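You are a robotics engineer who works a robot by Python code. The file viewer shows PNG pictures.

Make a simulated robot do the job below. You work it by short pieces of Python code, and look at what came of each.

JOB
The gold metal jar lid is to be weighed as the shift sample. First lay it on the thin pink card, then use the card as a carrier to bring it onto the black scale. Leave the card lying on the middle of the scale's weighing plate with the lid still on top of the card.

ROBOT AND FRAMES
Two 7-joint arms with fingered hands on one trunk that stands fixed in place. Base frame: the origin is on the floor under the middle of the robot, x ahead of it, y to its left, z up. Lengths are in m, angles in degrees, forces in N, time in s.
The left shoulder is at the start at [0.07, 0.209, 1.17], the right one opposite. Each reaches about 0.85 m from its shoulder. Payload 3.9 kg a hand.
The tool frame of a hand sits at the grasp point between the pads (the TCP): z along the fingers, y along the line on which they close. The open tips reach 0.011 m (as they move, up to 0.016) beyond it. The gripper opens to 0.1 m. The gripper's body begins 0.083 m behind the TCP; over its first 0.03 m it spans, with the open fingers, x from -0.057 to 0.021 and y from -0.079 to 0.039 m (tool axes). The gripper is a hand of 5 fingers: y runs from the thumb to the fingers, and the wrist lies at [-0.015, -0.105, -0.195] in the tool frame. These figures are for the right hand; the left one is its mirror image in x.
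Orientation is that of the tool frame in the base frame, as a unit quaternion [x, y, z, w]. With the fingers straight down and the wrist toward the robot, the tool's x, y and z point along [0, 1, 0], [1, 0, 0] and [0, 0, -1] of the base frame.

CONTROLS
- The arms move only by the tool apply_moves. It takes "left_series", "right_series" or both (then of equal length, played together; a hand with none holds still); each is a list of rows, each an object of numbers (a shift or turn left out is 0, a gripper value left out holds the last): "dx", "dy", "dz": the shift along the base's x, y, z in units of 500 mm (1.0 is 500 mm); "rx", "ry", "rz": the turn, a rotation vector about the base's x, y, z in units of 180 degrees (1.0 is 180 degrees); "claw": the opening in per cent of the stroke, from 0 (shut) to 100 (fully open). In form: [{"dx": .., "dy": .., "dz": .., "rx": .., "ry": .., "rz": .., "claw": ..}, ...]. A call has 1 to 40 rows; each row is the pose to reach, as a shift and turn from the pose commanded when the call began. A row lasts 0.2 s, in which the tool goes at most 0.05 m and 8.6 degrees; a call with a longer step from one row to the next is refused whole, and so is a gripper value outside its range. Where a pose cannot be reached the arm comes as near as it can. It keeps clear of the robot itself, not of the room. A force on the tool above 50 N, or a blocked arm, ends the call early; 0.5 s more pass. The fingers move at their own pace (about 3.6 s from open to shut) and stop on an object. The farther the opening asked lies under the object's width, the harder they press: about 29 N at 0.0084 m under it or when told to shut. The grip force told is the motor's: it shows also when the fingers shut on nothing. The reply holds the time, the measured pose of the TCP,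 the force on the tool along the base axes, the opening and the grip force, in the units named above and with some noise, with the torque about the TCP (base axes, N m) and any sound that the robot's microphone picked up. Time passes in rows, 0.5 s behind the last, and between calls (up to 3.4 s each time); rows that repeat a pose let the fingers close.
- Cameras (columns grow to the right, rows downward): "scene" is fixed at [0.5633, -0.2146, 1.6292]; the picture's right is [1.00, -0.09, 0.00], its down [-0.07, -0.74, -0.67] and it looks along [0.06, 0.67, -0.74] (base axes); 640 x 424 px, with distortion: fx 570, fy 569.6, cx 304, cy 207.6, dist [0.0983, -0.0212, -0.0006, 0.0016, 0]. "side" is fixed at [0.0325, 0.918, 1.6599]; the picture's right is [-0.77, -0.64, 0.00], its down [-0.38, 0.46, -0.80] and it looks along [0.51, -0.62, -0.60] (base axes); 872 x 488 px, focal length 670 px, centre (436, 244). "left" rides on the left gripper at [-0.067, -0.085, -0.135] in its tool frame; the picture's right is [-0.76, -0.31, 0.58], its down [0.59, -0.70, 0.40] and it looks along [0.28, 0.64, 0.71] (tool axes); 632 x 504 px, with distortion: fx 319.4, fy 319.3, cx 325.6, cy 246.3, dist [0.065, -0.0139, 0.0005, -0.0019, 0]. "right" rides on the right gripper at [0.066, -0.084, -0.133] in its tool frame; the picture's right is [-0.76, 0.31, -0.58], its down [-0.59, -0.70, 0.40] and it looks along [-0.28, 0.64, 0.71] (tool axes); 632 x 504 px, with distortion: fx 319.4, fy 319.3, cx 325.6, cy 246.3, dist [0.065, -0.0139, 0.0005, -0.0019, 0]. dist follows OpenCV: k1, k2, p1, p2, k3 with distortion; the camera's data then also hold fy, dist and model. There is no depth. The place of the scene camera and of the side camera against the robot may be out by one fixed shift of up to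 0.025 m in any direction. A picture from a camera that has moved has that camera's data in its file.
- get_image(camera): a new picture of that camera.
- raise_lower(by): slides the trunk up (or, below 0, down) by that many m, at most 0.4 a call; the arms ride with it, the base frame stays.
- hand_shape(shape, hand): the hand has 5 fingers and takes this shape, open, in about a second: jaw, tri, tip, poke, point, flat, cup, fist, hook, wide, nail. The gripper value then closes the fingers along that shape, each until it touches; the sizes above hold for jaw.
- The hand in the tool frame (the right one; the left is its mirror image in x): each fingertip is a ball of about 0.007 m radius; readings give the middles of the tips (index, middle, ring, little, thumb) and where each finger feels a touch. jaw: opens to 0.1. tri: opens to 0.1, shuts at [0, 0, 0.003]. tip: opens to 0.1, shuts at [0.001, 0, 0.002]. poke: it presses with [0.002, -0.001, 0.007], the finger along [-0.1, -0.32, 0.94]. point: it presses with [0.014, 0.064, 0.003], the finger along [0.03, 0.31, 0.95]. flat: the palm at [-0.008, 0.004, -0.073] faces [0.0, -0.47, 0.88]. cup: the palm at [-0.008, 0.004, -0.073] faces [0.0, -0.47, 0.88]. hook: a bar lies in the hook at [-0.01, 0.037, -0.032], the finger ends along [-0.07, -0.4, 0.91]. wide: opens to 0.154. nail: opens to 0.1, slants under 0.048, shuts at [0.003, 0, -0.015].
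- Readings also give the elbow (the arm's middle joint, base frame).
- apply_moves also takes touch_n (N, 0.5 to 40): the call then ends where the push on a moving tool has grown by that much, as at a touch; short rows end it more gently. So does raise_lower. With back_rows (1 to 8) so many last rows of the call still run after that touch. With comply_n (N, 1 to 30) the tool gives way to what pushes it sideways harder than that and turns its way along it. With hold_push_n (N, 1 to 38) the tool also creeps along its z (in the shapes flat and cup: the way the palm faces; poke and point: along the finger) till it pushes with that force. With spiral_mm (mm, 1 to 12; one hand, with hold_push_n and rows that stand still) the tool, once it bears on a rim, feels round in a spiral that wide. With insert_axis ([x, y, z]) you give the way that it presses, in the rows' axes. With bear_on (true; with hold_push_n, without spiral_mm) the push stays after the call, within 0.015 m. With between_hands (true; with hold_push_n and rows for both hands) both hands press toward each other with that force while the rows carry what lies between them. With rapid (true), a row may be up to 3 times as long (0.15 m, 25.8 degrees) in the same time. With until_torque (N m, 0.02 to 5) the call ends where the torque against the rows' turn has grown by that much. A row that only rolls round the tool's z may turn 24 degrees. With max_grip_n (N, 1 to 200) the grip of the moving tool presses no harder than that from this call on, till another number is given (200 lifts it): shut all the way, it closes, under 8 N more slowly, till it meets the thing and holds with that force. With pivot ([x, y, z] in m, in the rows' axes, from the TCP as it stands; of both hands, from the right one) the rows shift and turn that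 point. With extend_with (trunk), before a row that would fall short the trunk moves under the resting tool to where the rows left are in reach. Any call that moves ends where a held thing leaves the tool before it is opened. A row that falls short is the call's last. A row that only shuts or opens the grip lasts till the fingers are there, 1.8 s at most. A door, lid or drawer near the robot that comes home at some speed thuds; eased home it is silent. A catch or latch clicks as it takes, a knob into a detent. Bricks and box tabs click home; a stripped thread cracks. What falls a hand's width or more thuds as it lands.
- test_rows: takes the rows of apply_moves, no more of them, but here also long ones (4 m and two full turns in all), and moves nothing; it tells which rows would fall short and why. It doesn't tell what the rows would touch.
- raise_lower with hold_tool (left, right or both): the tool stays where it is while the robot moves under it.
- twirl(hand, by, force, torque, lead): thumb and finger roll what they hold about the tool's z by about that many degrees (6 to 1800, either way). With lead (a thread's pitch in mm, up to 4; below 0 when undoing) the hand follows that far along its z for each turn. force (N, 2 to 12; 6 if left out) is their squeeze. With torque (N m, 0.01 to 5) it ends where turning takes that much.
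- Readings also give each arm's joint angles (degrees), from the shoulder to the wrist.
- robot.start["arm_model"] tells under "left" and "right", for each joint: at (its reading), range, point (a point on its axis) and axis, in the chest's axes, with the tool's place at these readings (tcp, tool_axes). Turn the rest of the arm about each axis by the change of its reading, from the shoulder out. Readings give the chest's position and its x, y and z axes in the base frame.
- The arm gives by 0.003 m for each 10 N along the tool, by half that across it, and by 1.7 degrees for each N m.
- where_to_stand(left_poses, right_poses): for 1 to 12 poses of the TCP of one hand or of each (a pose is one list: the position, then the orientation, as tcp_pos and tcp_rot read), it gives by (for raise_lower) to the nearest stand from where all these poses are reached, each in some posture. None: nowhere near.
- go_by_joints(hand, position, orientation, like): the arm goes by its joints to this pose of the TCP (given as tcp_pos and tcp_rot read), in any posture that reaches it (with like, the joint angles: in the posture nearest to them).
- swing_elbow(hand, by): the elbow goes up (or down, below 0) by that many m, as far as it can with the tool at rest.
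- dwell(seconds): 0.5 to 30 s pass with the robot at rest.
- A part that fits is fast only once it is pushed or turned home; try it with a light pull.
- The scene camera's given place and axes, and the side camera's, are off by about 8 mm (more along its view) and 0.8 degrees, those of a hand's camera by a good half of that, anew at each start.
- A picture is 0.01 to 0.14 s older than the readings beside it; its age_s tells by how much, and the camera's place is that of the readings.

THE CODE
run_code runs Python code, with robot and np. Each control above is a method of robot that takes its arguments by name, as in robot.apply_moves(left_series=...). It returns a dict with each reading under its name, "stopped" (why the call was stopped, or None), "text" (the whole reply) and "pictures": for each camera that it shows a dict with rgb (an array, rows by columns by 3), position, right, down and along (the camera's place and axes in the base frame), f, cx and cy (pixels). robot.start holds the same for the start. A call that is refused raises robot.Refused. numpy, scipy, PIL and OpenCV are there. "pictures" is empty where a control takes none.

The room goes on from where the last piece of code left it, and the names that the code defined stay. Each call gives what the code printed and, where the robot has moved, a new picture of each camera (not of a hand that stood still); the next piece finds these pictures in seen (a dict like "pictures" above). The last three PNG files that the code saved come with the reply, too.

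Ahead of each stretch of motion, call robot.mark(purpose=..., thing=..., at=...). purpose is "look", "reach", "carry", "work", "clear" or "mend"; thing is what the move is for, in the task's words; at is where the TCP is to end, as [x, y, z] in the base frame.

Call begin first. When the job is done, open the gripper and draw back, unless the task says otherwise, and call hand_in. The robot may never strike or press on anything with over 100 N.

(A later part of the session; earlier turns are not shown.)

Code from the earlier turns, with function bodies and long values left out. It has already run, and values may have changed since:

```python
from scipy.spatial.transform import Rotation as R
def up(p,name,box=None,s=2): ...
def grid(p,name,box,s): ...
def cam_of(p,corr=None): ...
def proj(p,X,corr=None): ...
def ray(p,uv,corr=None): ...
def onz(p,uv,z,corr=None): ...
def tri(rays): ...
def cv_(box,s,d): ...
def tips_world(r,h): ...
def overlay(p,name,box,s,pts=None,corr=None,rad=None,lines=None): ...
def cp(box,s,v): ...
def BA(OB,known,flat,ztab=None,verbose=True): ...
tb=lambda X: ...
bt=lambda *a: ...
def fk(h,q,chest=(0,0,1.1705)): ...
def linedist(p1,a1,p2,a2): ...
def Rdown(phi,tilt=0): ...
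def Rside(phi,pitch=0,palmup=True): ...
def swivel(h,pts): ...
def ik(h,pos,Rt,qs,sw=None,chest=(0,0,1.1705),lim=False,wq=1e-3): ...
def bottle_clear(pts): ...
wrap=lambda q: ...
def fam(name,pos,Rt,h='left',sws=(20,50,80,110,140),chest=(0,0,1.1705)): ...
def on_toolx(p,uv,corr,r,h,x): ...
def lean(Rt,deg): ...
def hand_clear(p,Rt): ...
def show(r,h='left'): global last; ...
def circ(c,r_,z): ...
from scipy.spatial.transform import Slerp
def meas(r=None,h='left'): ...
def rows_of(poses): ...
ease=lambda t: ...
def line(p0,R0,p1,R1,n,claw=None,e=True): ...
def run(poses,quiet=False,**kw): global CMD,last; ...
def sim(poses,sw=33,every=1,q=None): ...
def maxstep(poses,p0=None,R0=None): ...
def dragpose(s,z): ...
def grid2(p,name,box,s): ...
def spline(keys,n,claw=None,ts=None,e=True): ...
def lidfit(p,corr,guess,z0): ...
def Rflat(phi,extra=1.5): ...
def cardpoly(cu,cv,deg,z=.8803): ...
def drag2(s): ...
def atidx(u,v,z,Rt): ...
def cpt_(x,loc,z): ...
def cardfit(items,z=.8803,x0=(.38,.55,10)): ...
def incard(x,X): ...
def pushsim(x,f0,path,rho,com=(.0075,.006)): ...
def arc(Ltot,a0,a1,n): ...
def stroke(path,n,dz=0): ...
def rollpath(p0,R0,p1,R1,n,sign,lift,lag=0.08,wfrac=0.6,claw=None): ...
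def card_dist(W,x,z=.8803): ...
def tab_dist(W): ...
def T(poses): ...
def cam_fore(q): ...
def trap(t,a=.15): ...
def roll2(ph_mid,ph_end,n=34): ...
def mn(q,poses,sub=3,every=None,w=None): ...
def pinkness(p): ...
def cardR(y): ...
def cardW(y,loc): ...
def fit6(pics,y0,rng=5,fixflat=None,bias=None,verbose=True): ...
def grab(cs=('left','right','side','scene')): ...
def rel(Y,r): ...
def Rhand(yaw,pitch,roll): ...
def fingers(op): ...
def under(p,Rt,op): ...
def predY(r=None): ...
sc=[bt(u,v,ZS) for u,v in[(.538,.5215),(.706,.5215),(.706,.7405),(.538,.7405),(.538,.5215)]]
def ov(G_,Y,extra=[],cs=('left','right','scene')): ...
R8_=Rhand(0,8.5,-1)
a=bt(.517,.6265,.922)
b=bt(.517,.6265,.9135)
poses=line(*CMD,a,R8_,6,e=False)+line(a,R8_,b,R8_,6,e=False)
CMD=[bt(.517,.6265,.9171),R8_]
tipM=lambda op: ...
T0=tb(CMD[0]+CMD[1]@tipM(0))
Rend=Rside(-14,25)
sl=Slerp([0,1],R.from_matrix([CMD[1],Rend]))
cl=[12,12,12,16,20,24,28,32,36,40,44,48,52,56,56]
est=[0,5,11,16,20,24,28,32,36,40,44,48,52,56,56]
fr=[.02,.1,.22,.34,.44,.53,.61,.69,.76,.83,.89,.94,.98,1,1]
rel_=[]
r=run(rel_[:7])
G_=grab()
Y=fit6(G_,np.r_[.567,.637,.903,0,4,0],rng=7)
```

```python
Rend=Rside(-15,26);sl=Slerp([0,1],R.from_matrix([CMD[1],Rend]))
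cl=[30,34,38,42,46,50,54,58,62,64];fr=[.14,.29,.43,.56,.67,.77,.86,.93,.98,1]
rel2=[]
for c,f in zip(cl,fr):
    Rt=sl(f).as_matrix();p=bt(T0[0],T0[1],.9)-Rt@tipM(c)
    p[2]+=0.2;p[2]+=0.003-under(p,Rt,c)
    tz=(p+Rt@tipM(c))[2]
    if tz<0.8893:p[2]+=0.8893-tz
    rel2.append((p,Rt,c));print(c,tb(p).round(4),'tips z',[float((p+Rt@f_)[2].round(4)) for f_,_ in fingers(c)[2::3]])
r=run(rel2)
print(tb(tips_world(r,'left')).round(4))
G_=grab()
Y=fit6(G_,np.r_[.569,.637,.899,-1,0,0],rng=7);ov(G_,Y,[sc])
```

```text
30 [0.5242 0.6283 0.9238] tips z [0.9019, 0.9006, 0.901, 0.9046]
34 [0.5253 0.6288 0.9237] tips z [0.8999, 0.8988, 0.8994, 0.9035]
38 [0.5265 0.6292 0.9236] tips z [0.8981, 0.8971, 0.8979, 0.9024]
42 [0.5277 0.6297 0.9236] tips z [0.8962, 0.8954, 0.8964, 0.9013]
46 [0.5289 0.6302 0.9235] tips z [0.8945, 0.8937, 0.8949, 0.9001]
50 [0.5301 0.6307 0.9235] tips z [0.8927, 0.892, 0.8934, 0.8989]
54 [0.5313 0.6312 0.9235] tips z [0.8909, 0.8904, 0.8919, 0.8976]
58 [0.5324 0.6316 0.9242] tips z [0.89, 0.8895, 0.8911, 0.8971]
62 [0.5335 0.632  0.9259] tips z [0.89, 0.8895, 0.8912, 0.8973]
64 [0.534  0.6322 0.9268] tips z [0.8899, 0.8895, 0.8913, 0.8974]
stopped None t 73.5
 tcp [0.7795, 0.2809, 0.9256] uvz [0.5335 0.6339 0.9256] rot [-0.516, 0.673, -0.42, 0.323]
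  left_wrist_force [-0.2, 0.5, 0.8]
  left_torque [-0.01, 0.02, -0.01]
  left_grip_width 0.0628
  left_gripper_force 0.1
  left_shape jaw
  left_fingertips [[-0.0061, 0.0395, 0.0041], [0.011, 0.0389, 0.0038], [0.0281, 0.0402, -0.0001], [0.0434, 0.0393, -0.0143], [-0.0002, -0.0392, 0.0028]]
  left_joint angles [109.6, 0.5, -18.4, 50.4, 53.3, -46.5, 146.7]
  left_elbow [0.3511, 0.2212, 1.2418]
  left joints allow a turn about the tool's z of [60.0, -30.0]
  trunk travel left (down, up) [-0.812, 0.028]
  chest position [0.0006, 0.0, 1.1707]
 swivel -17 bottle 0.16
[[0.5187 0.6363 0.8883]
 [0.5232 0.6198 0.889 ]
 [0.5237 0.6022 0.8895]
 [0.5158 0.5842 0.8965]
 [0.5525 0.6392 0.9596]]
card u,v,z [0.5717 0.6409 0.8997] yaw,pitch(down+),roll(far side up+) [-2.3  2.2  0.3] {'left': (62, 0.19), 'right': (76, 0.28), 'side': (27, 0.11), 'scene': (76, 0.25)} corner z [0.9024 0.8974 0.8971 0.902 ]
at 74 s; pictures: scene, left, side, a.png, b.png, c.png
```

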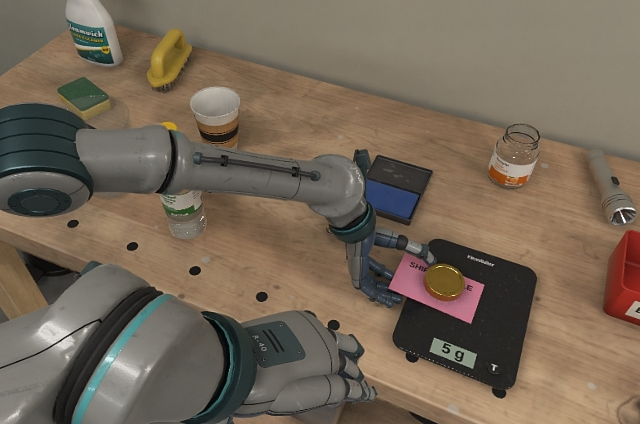

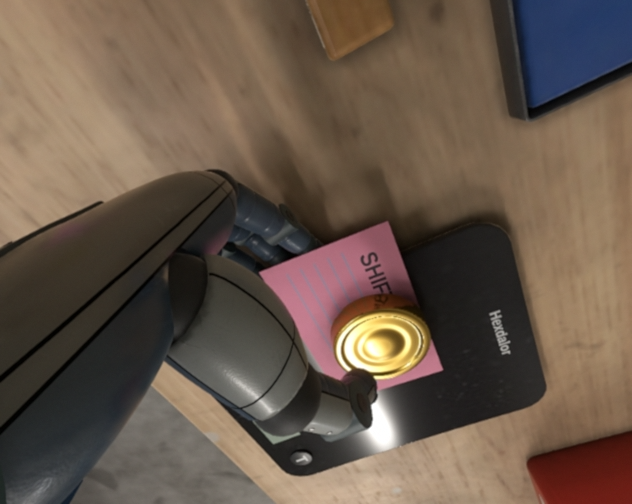

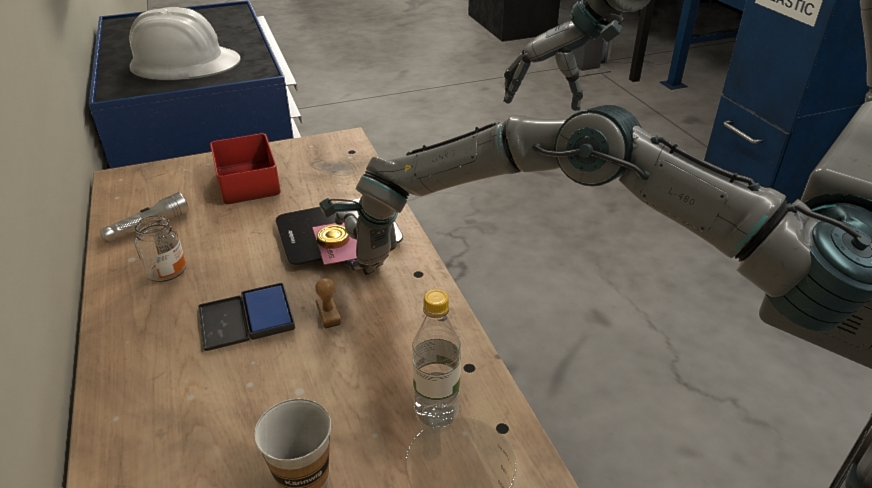

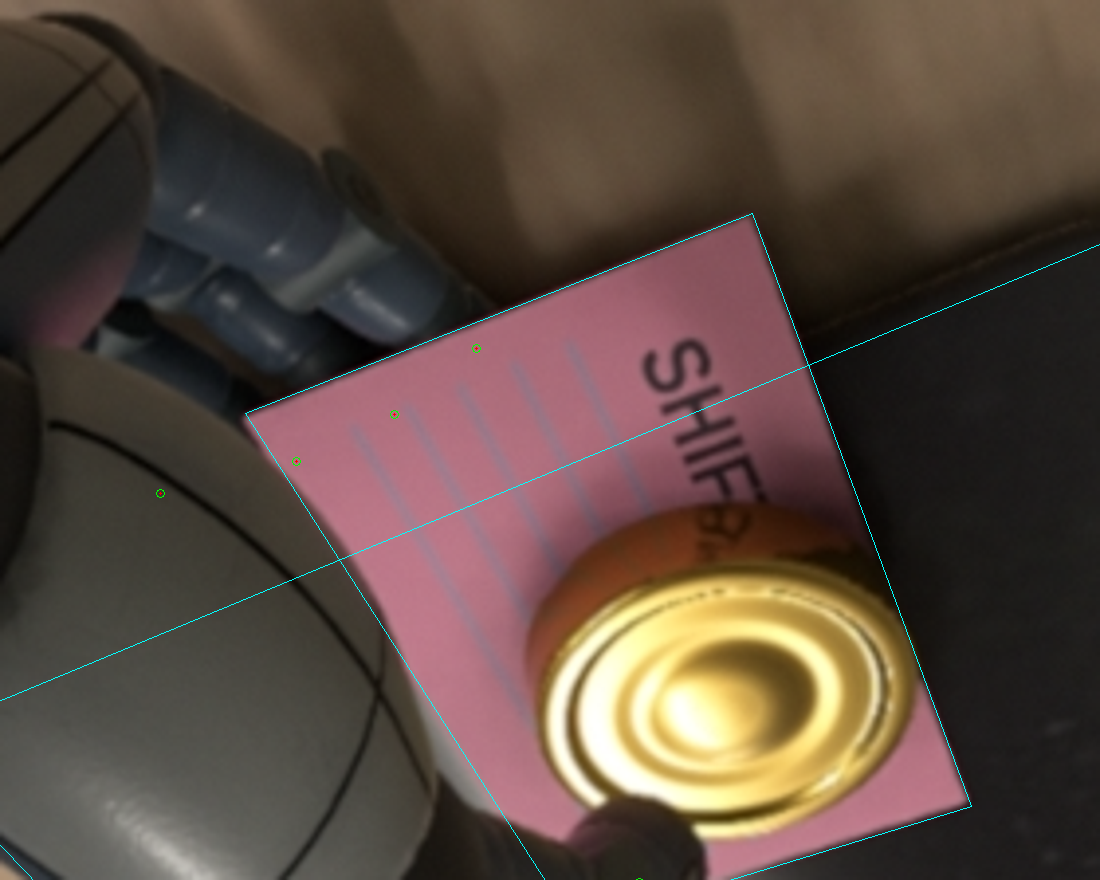

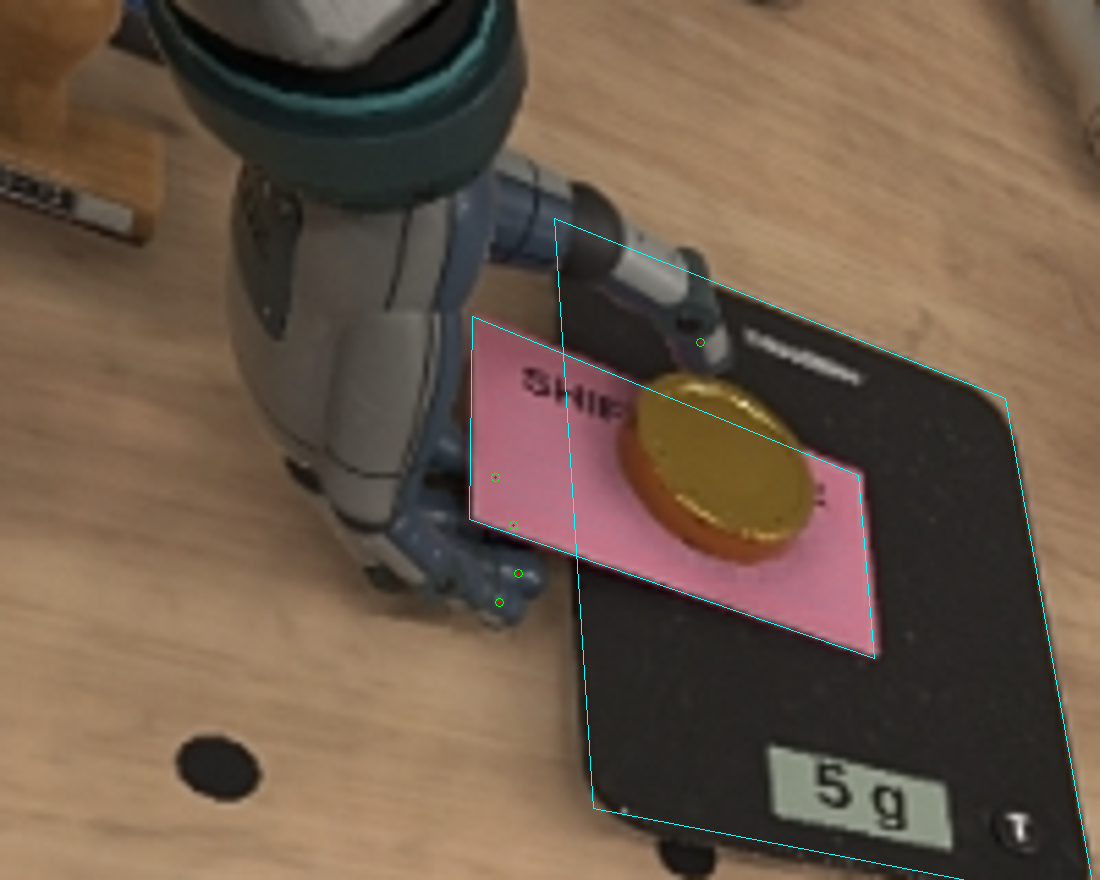

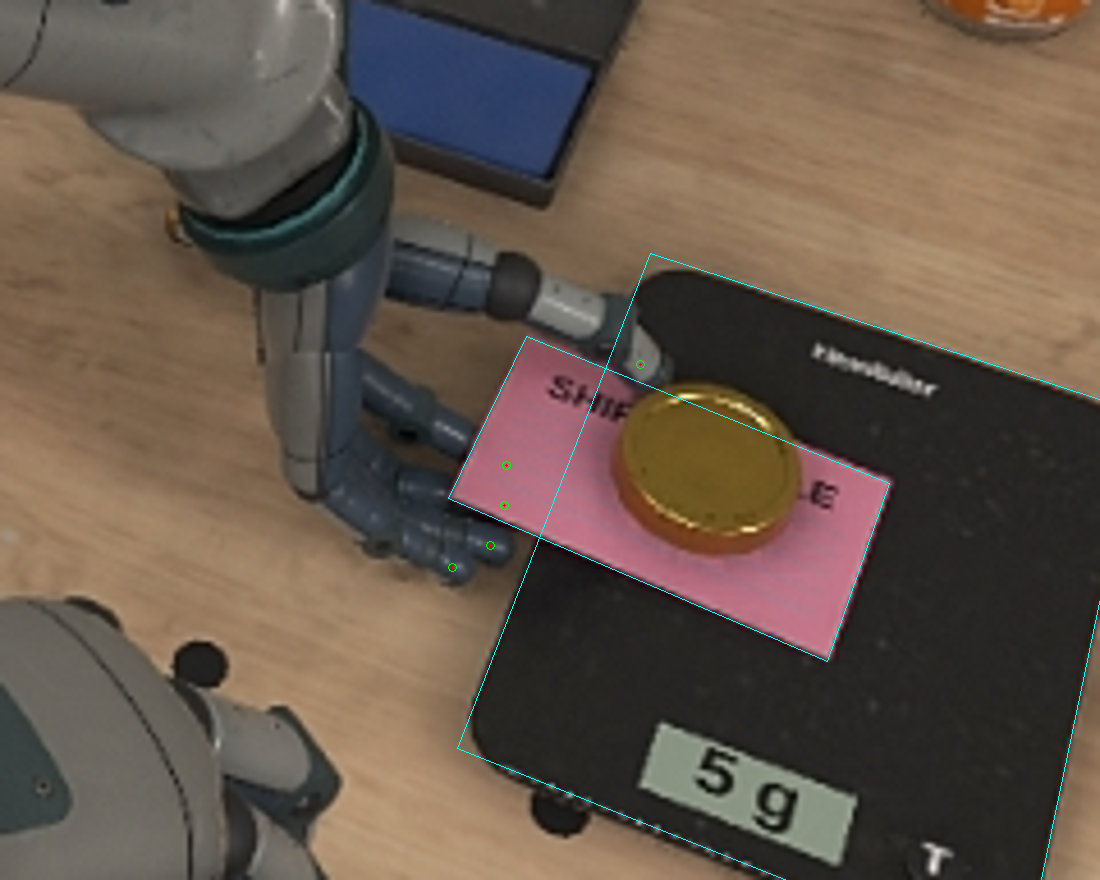

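```python
P18=G_;R18=r;Y18=Y.copy()
TM=np.array([0.011,0.0393,0.004])
piv=CMD[0]+CMD[1]@TM
hd=np.array([np.cos(np.radians(-15)),np.sin(np.radians(-15)),0])
Rr=R.from_rotvec(-hd*np.radians(7)).as_matrix()@CMD[1]
pa=piv+[0,0,-.001]-Rr@TM
print([(pa+Rr@np.array(f))[2].round(4) for f in r['left_fingertips']],under(pa,Rr,64))
pb=pa+bt(-.015,0,0)
robot.mark(purpose='clear',thing='thin pink card (fingers out from under it)',at=[float(v) for v in pa+bt(-.028,0,0)])
r=run(line(*CMD,pa,Rr,3)+[(pa+bt(-.011,0,0),Rr,None),(pb,Rr,None)])
print(tb(tips_world(r,'left')).round(4))
G_=grab()
Y=fit6(G_,np.r_[.569,.640,.898,-2,0,0],rng=9);ov(G_,Y,[sc])
```

```text
[np.float64(0.8864), np.float64(0.8891), np.float64(0.8917), np.float64(0.9006), np.float64(0.9579)] 0.0003646646517538382
stopped None t 74.8
 tcp [0.7669, 0.2906, 0.9241] uvz [0.5177 0.636  0.9241] rot [-0.541, 0.651, -0.452, 0.282]
  left_wrist_force [0.6, 0.7, 1.9]
  left_torque [0.07, 0.0, -0.01]
  left_grip_width 0.0657
  left_gripper_force 0.0
  left_shape jaw
  left_fingertips [[-0.0054, 0.0372, 0.0046], [0.011, 0.0389, 0.0038], [0.0281, 0.0402, -0.0001], [0.0434, 0.0393, -0.0143], [-0.0002, -0.0392, 0.0028]]
  left_touch [[-0.0098, 0.0416, 0.0102], None, None, None, None]
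  left_joint angles [110.4, 5.9, -14.6, 50.9, 55.7, -51.2, 144.9]
  left_elbow [0.3482, 0.2474, 1.2466]
  left joints allow a turn about the tool's z of [250.0, -30.0]
  trunk travel left (down, up) [-0.812, 0.028]
  chest position [0.0002, -0.0002, 1.1707]
 swivel -12 bottle 0.133
[[0.5058 0.6339 0.8882]
 [0.5087 0.6176 0.889 ]
 [0.5092 0.6002 0.8917]
 [0.501  0.5832 0.9005]
 [0.5355 0.6453 0.9579]]
card u,v,z [0.5727 0.6407 0.8974] yaw,pitch(down+),roll(far side up+) [-2.5 -0.6 -0.7] {'left': (60, 0.35), 'right': (76, 0.35), 'side': (25, 0.27), 'scene': (75, 0.21)} corner z [0.8963 0.8976 0.8986 0.8972]
at 75 s; pictures: scene, left, side, a.png, b.png, c.png
```

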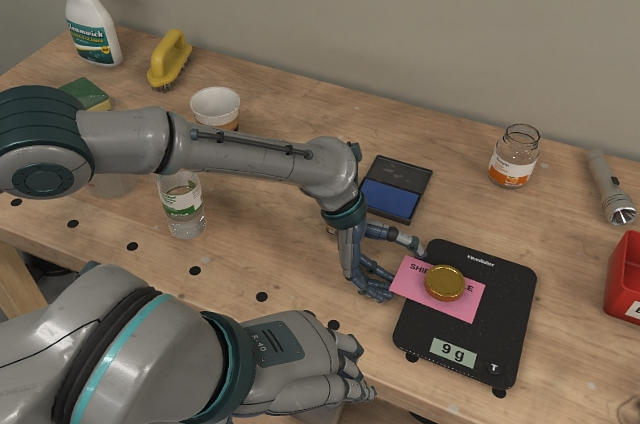

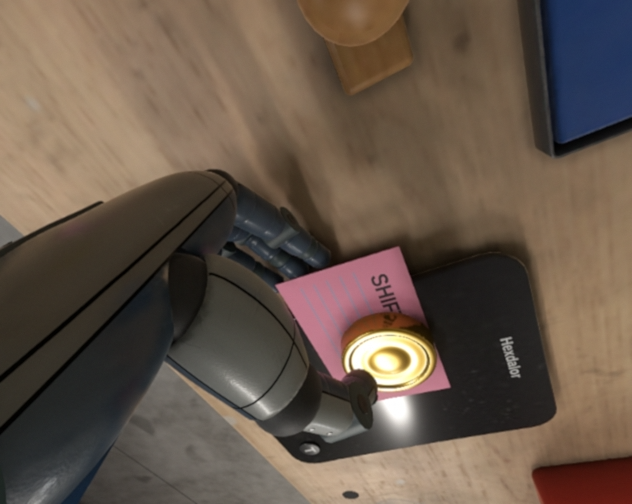

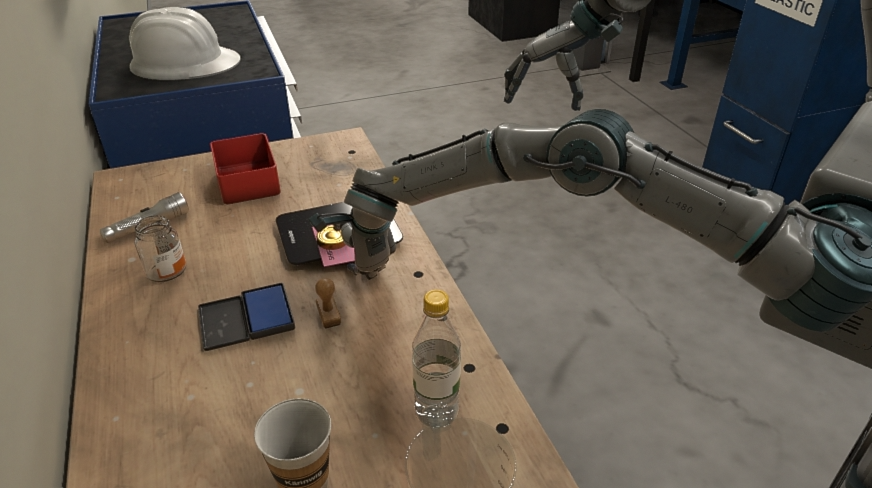

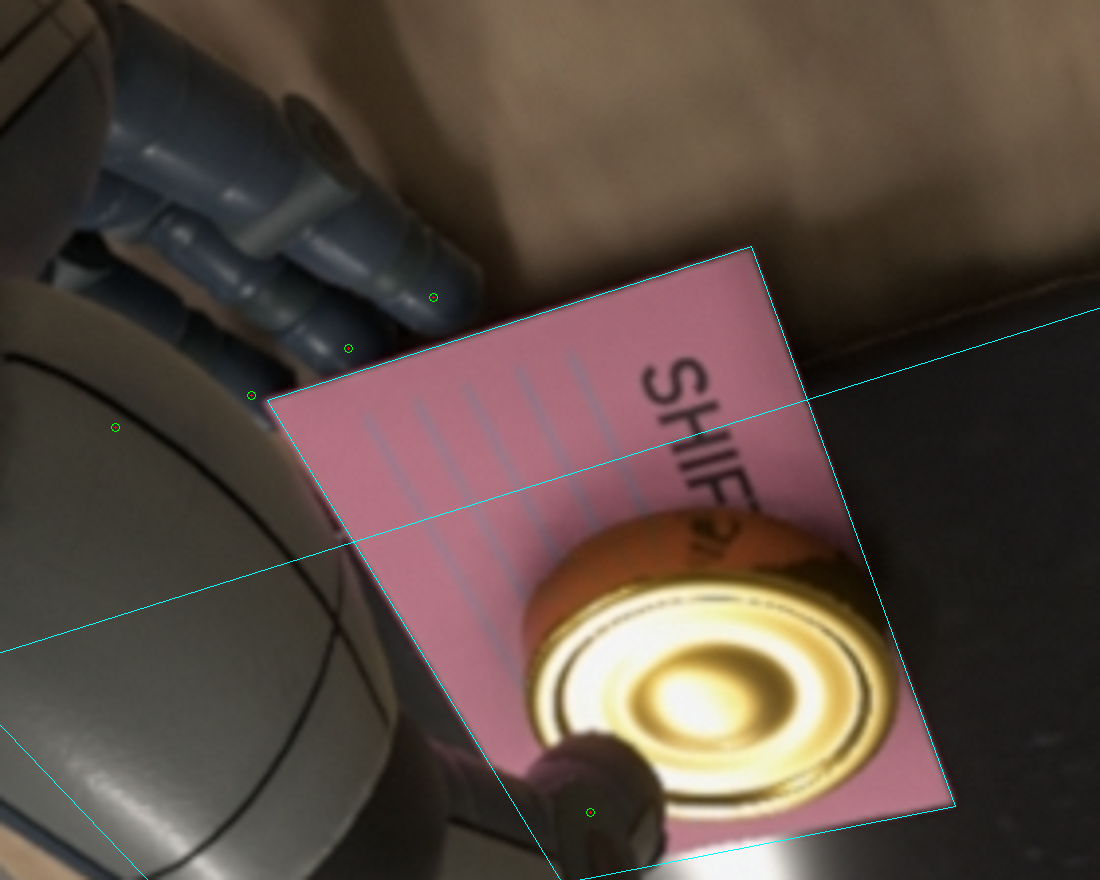

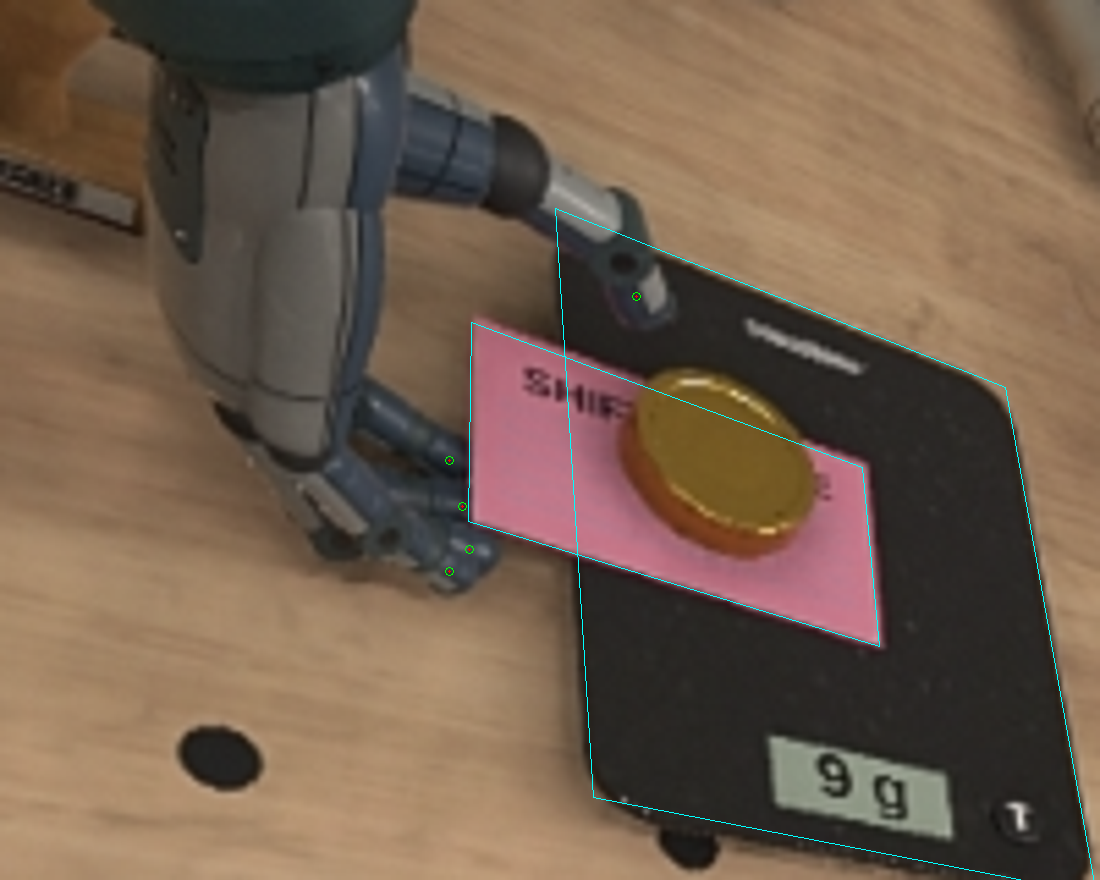

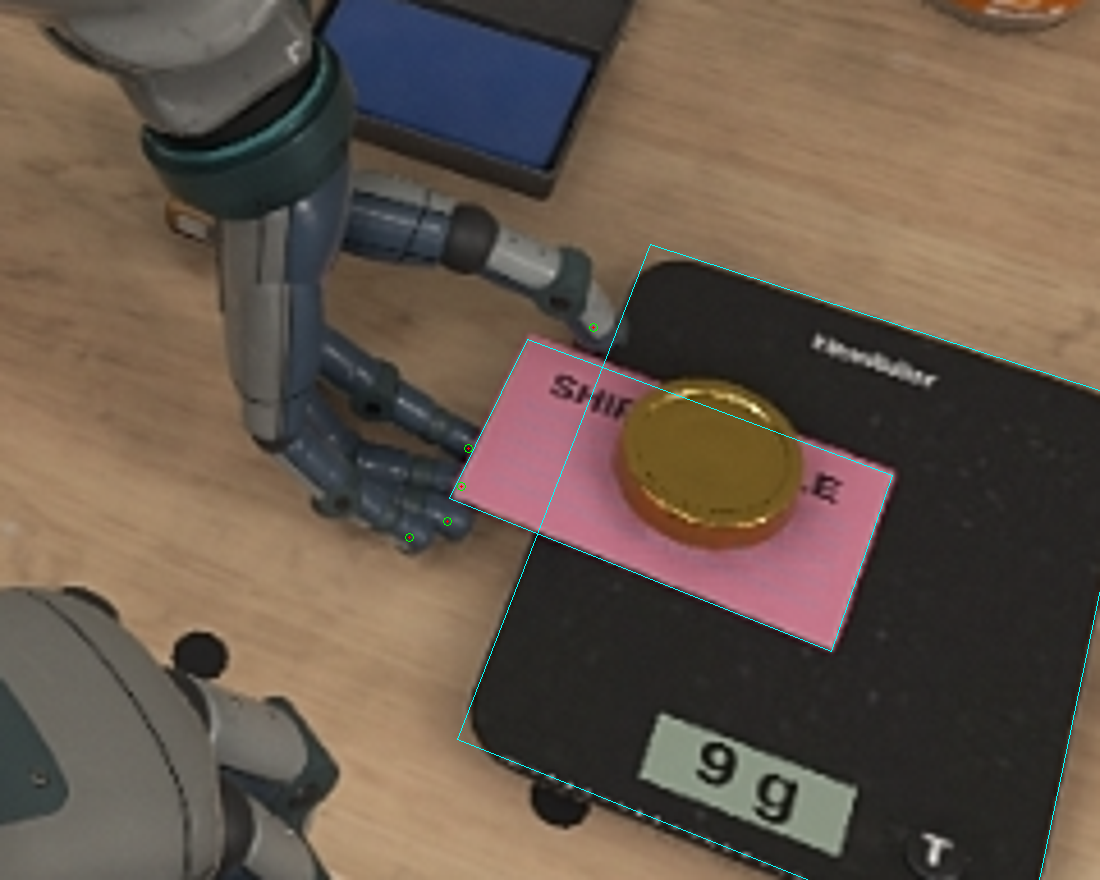

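```python
P19=G_;R19=r
Y=fit6(G_,Y,fixflat=0.8977);Y19=Y.copy()
fit6({'left':G_['left']},Y,fixflat=0.8977)
TP=np.array([[-0.006,0.0392,0.0041],[0.011,0.0393,0.004],[0.0277,0.0402,0.0003],[0.0434,0.0393,-0.0143]])
def at_mid(u,v,z,Rt): return bt(u,v,z)-Rt@TP[1]
Ra=R.from_rotvec(hd*np.radians(1.5)).as_matrix()@Rside(-16,26)
Rb=R.from_rotvec(hd*np.radians(1.5)).as_matrix()@Rside(-16,21.5)
p1=at_mid(.5075,.656,.8895,Ra)
s1=line(*CMD,p1,Ra,6)
print([incard(np.r_[Y[:2],Y[3]],p1+Ra@t) for t in TP],[(p1+Ra@t)[2].round(4) for t in TP],under(p1,Ra,64))
keys=[(p1,Ra),(at_mid(.5135,.6555,.8965,Ra),Ra),(at_mid(.527,.654,.9085,Rb),Rb),(at_mid(.5575,.651,.9095,Rb),Rb)]
s2=spline(keys,12,ts=[0,.2,.55,1])
print(T(s1+s2));mn(last['left_joint angles'],s1+s2,every=3)
```

```text
card u,v,z [0.5724 0.6408 0.8977] yaw,pitch(down+),roll(far side up+) [-2.4 -0.   0. ] {'left': (67, 0.57), 'right': (76, 0.3), 'side': (25, 0.11), 'scene': (77, 0.22)} corner z [0.8977 0.8977 0.8977 0.8977]
card u,v,z [0.5718 0.6406 0.8977] yaw,pitch(down+),roll(far side up+) [-2.4 -0.  -0. ] {'left': (68, 0.25)} corner z [0.8977 0.8977 0.8977 0.8977]
[array([-6.7, 66.8]), array([-2. , 50.5]), array([-0.8, 33.4]), array([-8.5, 14.6])] [np.float64(0.89), np.float64(0.8895), np.float64(0.8899), np.float64(0.8967)] 0.0028203428436311467
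every row is in reach
   0 [0.518 0.639 0.924] [110.   6. -15.  50.  55. -52. 145.] sw -12 bot 0.134 cam 0.104
   3 [0.518 0.661 0.926] [108.   5. -18.  46.  53. -50. 145.] sw -16 bot 0.135 cam 0.104
   6 [0.52  0.669 0.929] [107.   5. -19.  44.  52. -50. 146.] sw -17 bot 0.136 cam 0.104
   9 [0.527 0.668 0.938] [107.   5. -19.  43.  53. -50. 146.] sw -17 bot 0.14 cam 0.104
   12 [0.537 0.666 0.947] [108.   5. -18.  45.  54. -46. 143.] sw -15 bot 0.142 cam 0.104
   15 [0.556 0.664 0.948] [104.   4. -19.  36.  53. -50. 149.] sw -17 bot 0.144 cam 0.104
   17 [0.565 0.663 0.948] [100.   5. -19.  29.  53. -53. 153.] sw -18 bot 0.14 cam 0.104
at 75 s; pictures: scene, side
```

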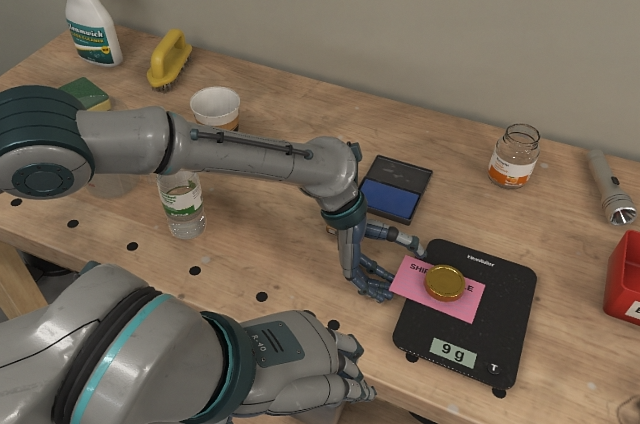

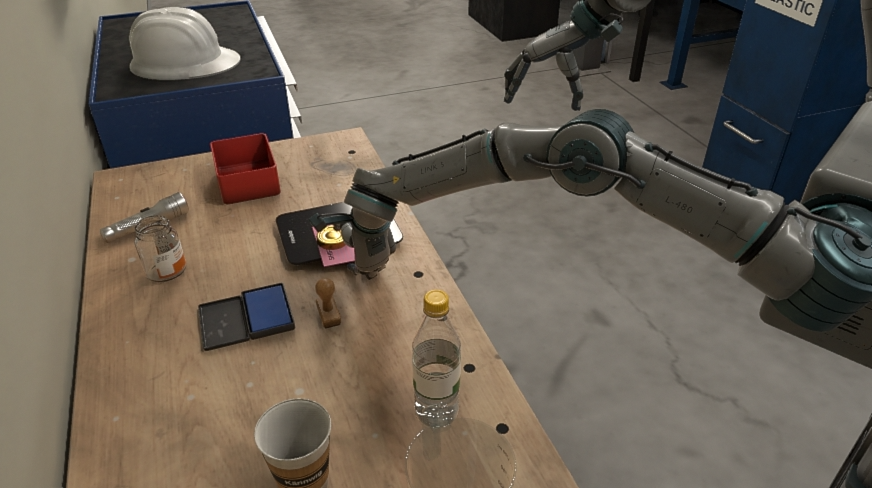

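```python
pm=at_mid(.502,.628,.8895,Ra)
s1=spline([tuple(CMD),(pm,Ra),(at_mid(.503,.648,.8895,Ra),Ra),(p1,Ra)],7,ts=[0,.38,.72,1])
robot.mark(purpose='reach',thing='thin pink card (its near edge)',at=[float(v) for v in p1])
r=run(s1)
G_=grab()
Y=fit6(G_,Y,rng=6);ov(G_,Y,[sc])
print(tb(tips_world(r,'left')).round(4),[incard(np.r_[Y[:2],Y[3]],w) for w in tips_world(r,'left')])
```

```text
stopped None t 76.7
 tcp [0.7834, 0.3192, 0.9256] uvz [0.5177 0.669  0.9256] rot [-0.506, 0.681, -0.417, 0.327]
  left_wrist_force [0.8, 0.6, -0.6]
  left_torque [-0.04, -0.01, 0.0]
  left_grip_width 0.0639
  left_gripper_force 0.0
  left_shape jaw
  left_fingertips [[-0.0065, 0.0399, 0.0035], [0.011, 0.0389, 0.0038], [0.0281, 0.0402, -0.0001], [0.0434, 0.0393, -0.0143], [-0.0002, -0.0392, 0.0028]]
  left_joint angles [106.7, 5.1, -18.9, 44.1, 52.2, -50.0, 145.7]
  left_elbow [0.3519, 0.2421, 1.2271]
  left joints allow a turn about the tool's z of [210.0, -20.0]
  trunk travel left (down, up) [-0.812, 0.028]
  chest position [0.0006, -0.0002, 1.1707]
 swivel -17 bottle 0.134
card u,v,z [0.5731 0.6409 0.8985] yaw,pitch(down+),roll(far side up+) [-2.3 -0.4  1.4] {'left': (33, 0.19), 'right': (76, 0.3), 'side': (17, 1.0), 'scene': (77, 0.3)} corner z [0.899  0.8999 0.898  0.8971]
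[[0.5019 0.6727 0.8884]
 [0.5069 0.6559 0.8887]
 [0.5072 0.6383 0.8889]
 [0.4989 0.6203 0.8956]
 [0.5369 0.6733 0.9596]] [array([-8.9, 66.9]), array([-3.2, 50.3]), array([-2.3, 32.7]), array([-9.7, 14.4]), array([26.1, 68.9])]
at 77 s; pictures: scene, left, side, a.png, b.png, c.png
```

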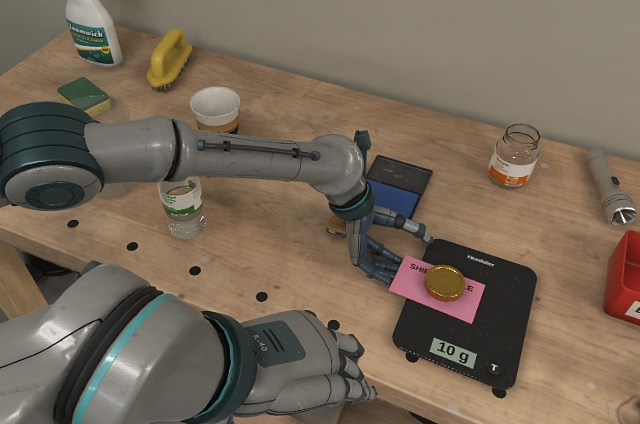

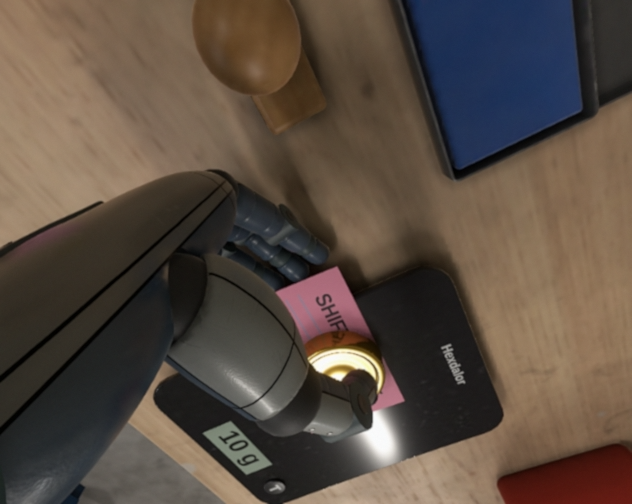

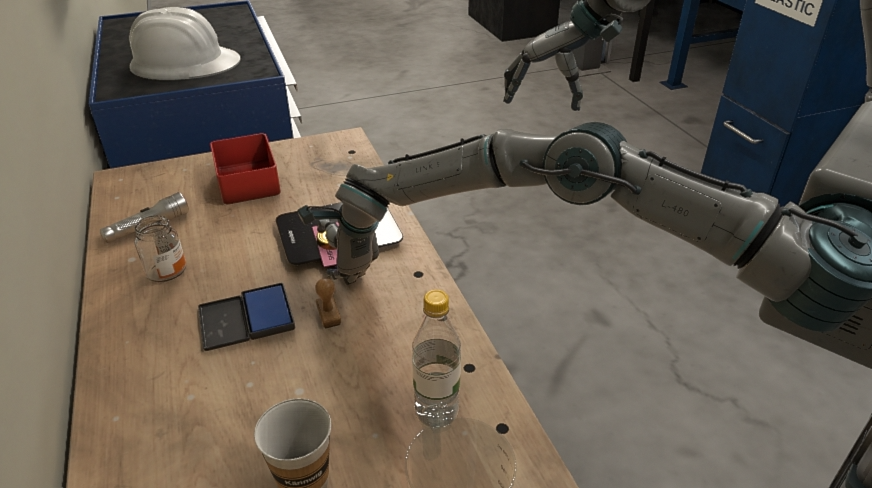

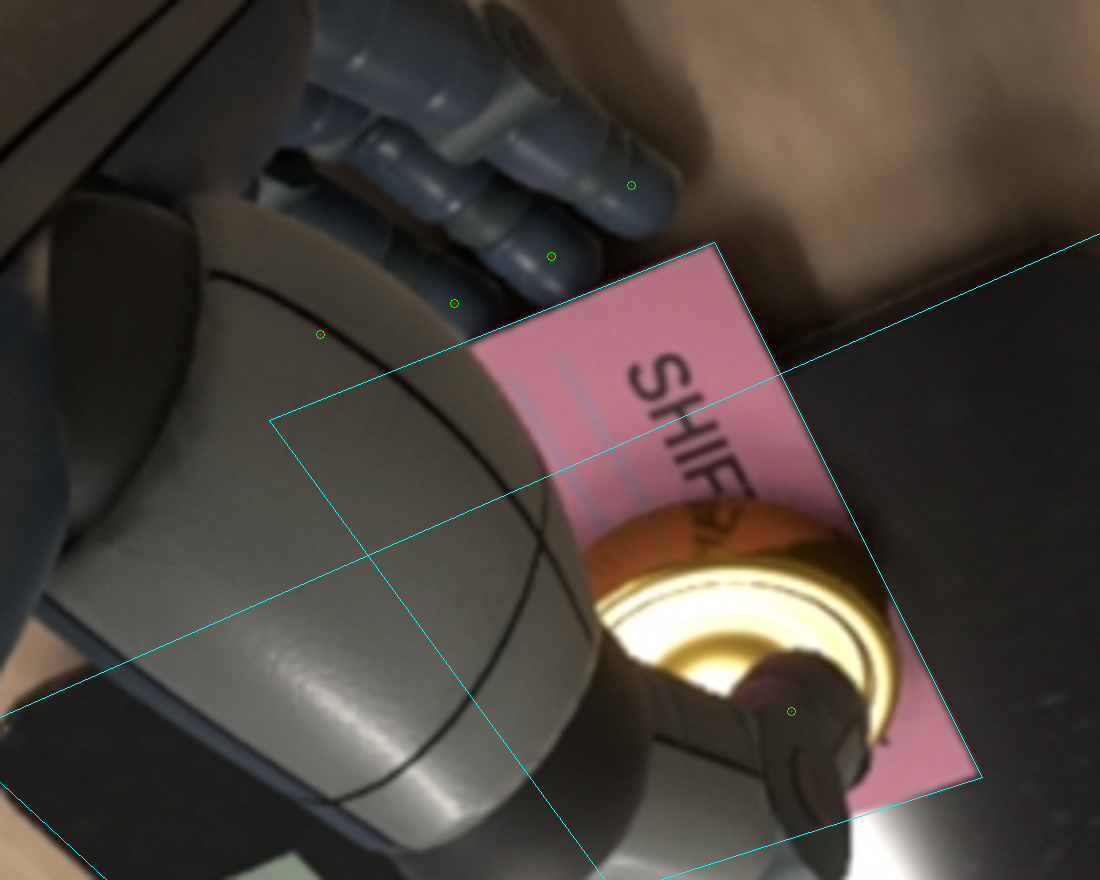

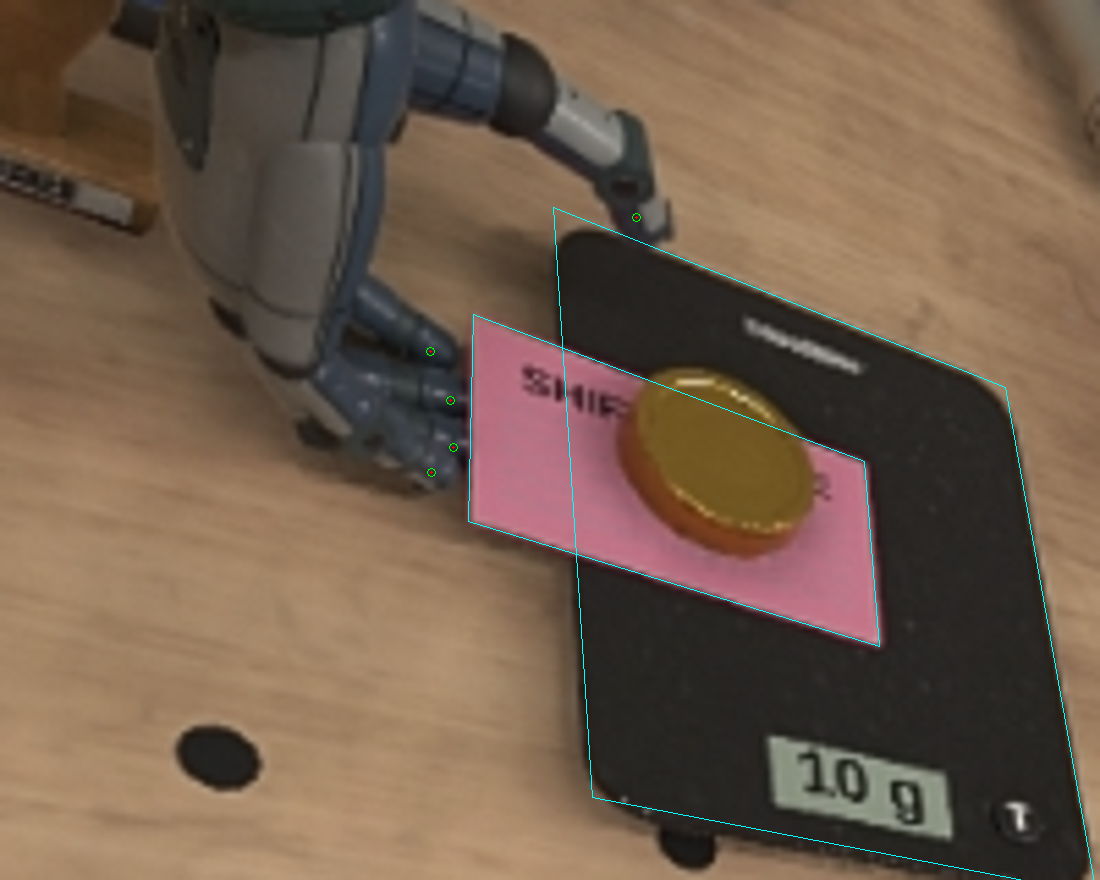

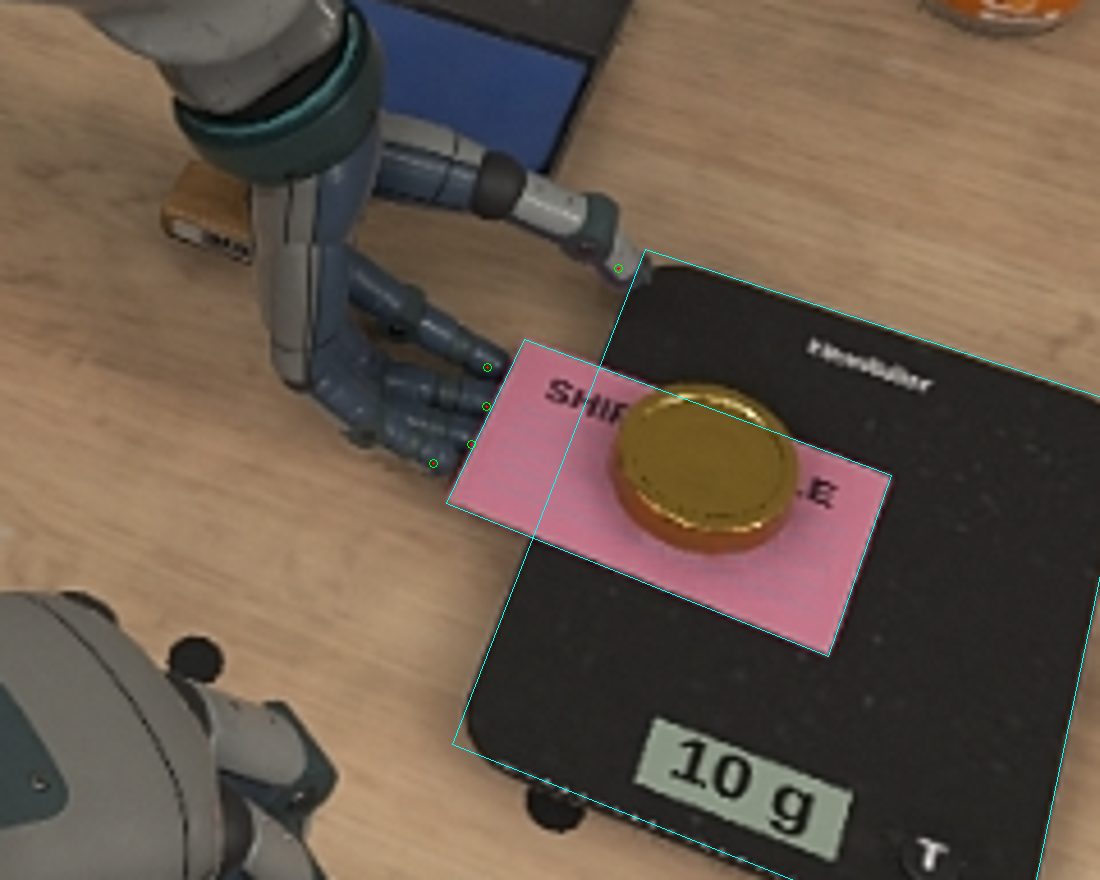

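```python
keys=[tuple(CMD),(at_mid(.5095,.656,.8955,Ra),Ra),(at_mid(.524,.6545,.9080,Rb),Rb),(at_mid(.5555,.651,.9092,Rb),Rb)]
s2=spline(keys,14,ts=[0,.17,.52,1])
robot.mark(purpose='work',thing='thin pink card (slide it to the middle of the weighing plate)',at=[float(v) for v in s2[-1][0]])
r=run(s2)
G_=grab()
Y=fit6({k:G_[k] for k in('scene','right','left')},np.r_[.620,.638,.906,0,7,0],rng=9);ov(G_,Y,[sc])
print(tb(tips_world(r,'left')).round(4),[incard(np.r_[Y[:2],Y[3]],w) for w in tips_world(r,'left')])
```

```text
stopped None t 79.9
 tcp [0.8187, 0.2911, 0.9469] uvz [0.5623 0.6624 0.9469] rot [-0.49, 0.667, -0.441, 0.347]
  left_wrist_force [0.5, 0.5, -1.0]
  left_torque [-0.01, 0.02, -0.02]
  left_grip_width 0.0633
  left_gripper_force 0.1
  left_shape jaw
  left_fingertips [[-0.0058, 0.0388, 0.0038], [0.011, 0.0389, 0.0038], [0.0281, 0.0402, -0.0001], [0.0434, 0.0393, -0.0143], [-0.0002, -0.0392, 0.0028]]
  left_joint angles [100.6, 4.6, -18.6, 30.5, 52.0, -52.3, 152.2]
  left_elbow [0.3561, 0.2416, 1.1992]
  left joints allow a turn about the tool's z of [190.0, -10.0]
  trunk travel left (down, up) [-0.812, 0.028]
  chest position [0.0007, -0.0002, 1.1707]
 swivel -17 bottle 0.141
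card u,v,z [0.6161 0.6355 0.9089] yaw,pitch(down+),roll(far side up+) [-0.7  6.8  1.7] {'scene': (78, 0.21), 'right': (76, 0.15), 'left': (26, 0.12)} corner z [0.9176 0.9025 0.9003 0.9154]
[[0.5501 0.6666 0.9096]
 [0.5541 0.6503 0.909 ]
 [0.5542 0.6327 0.9087]
 [0.5455 0.6146 0.9144]
 [0.5791 0.6657 0.9823]] [array([-2.9, 68.3]), array([ 1.3, 52. ]), array([ 1.7, 34.5]), array([-6.9, 16.2]), array([26.1, 67.8])]
at 80 s; pictures: scene, left, side, a.png, b.png, c.png
```

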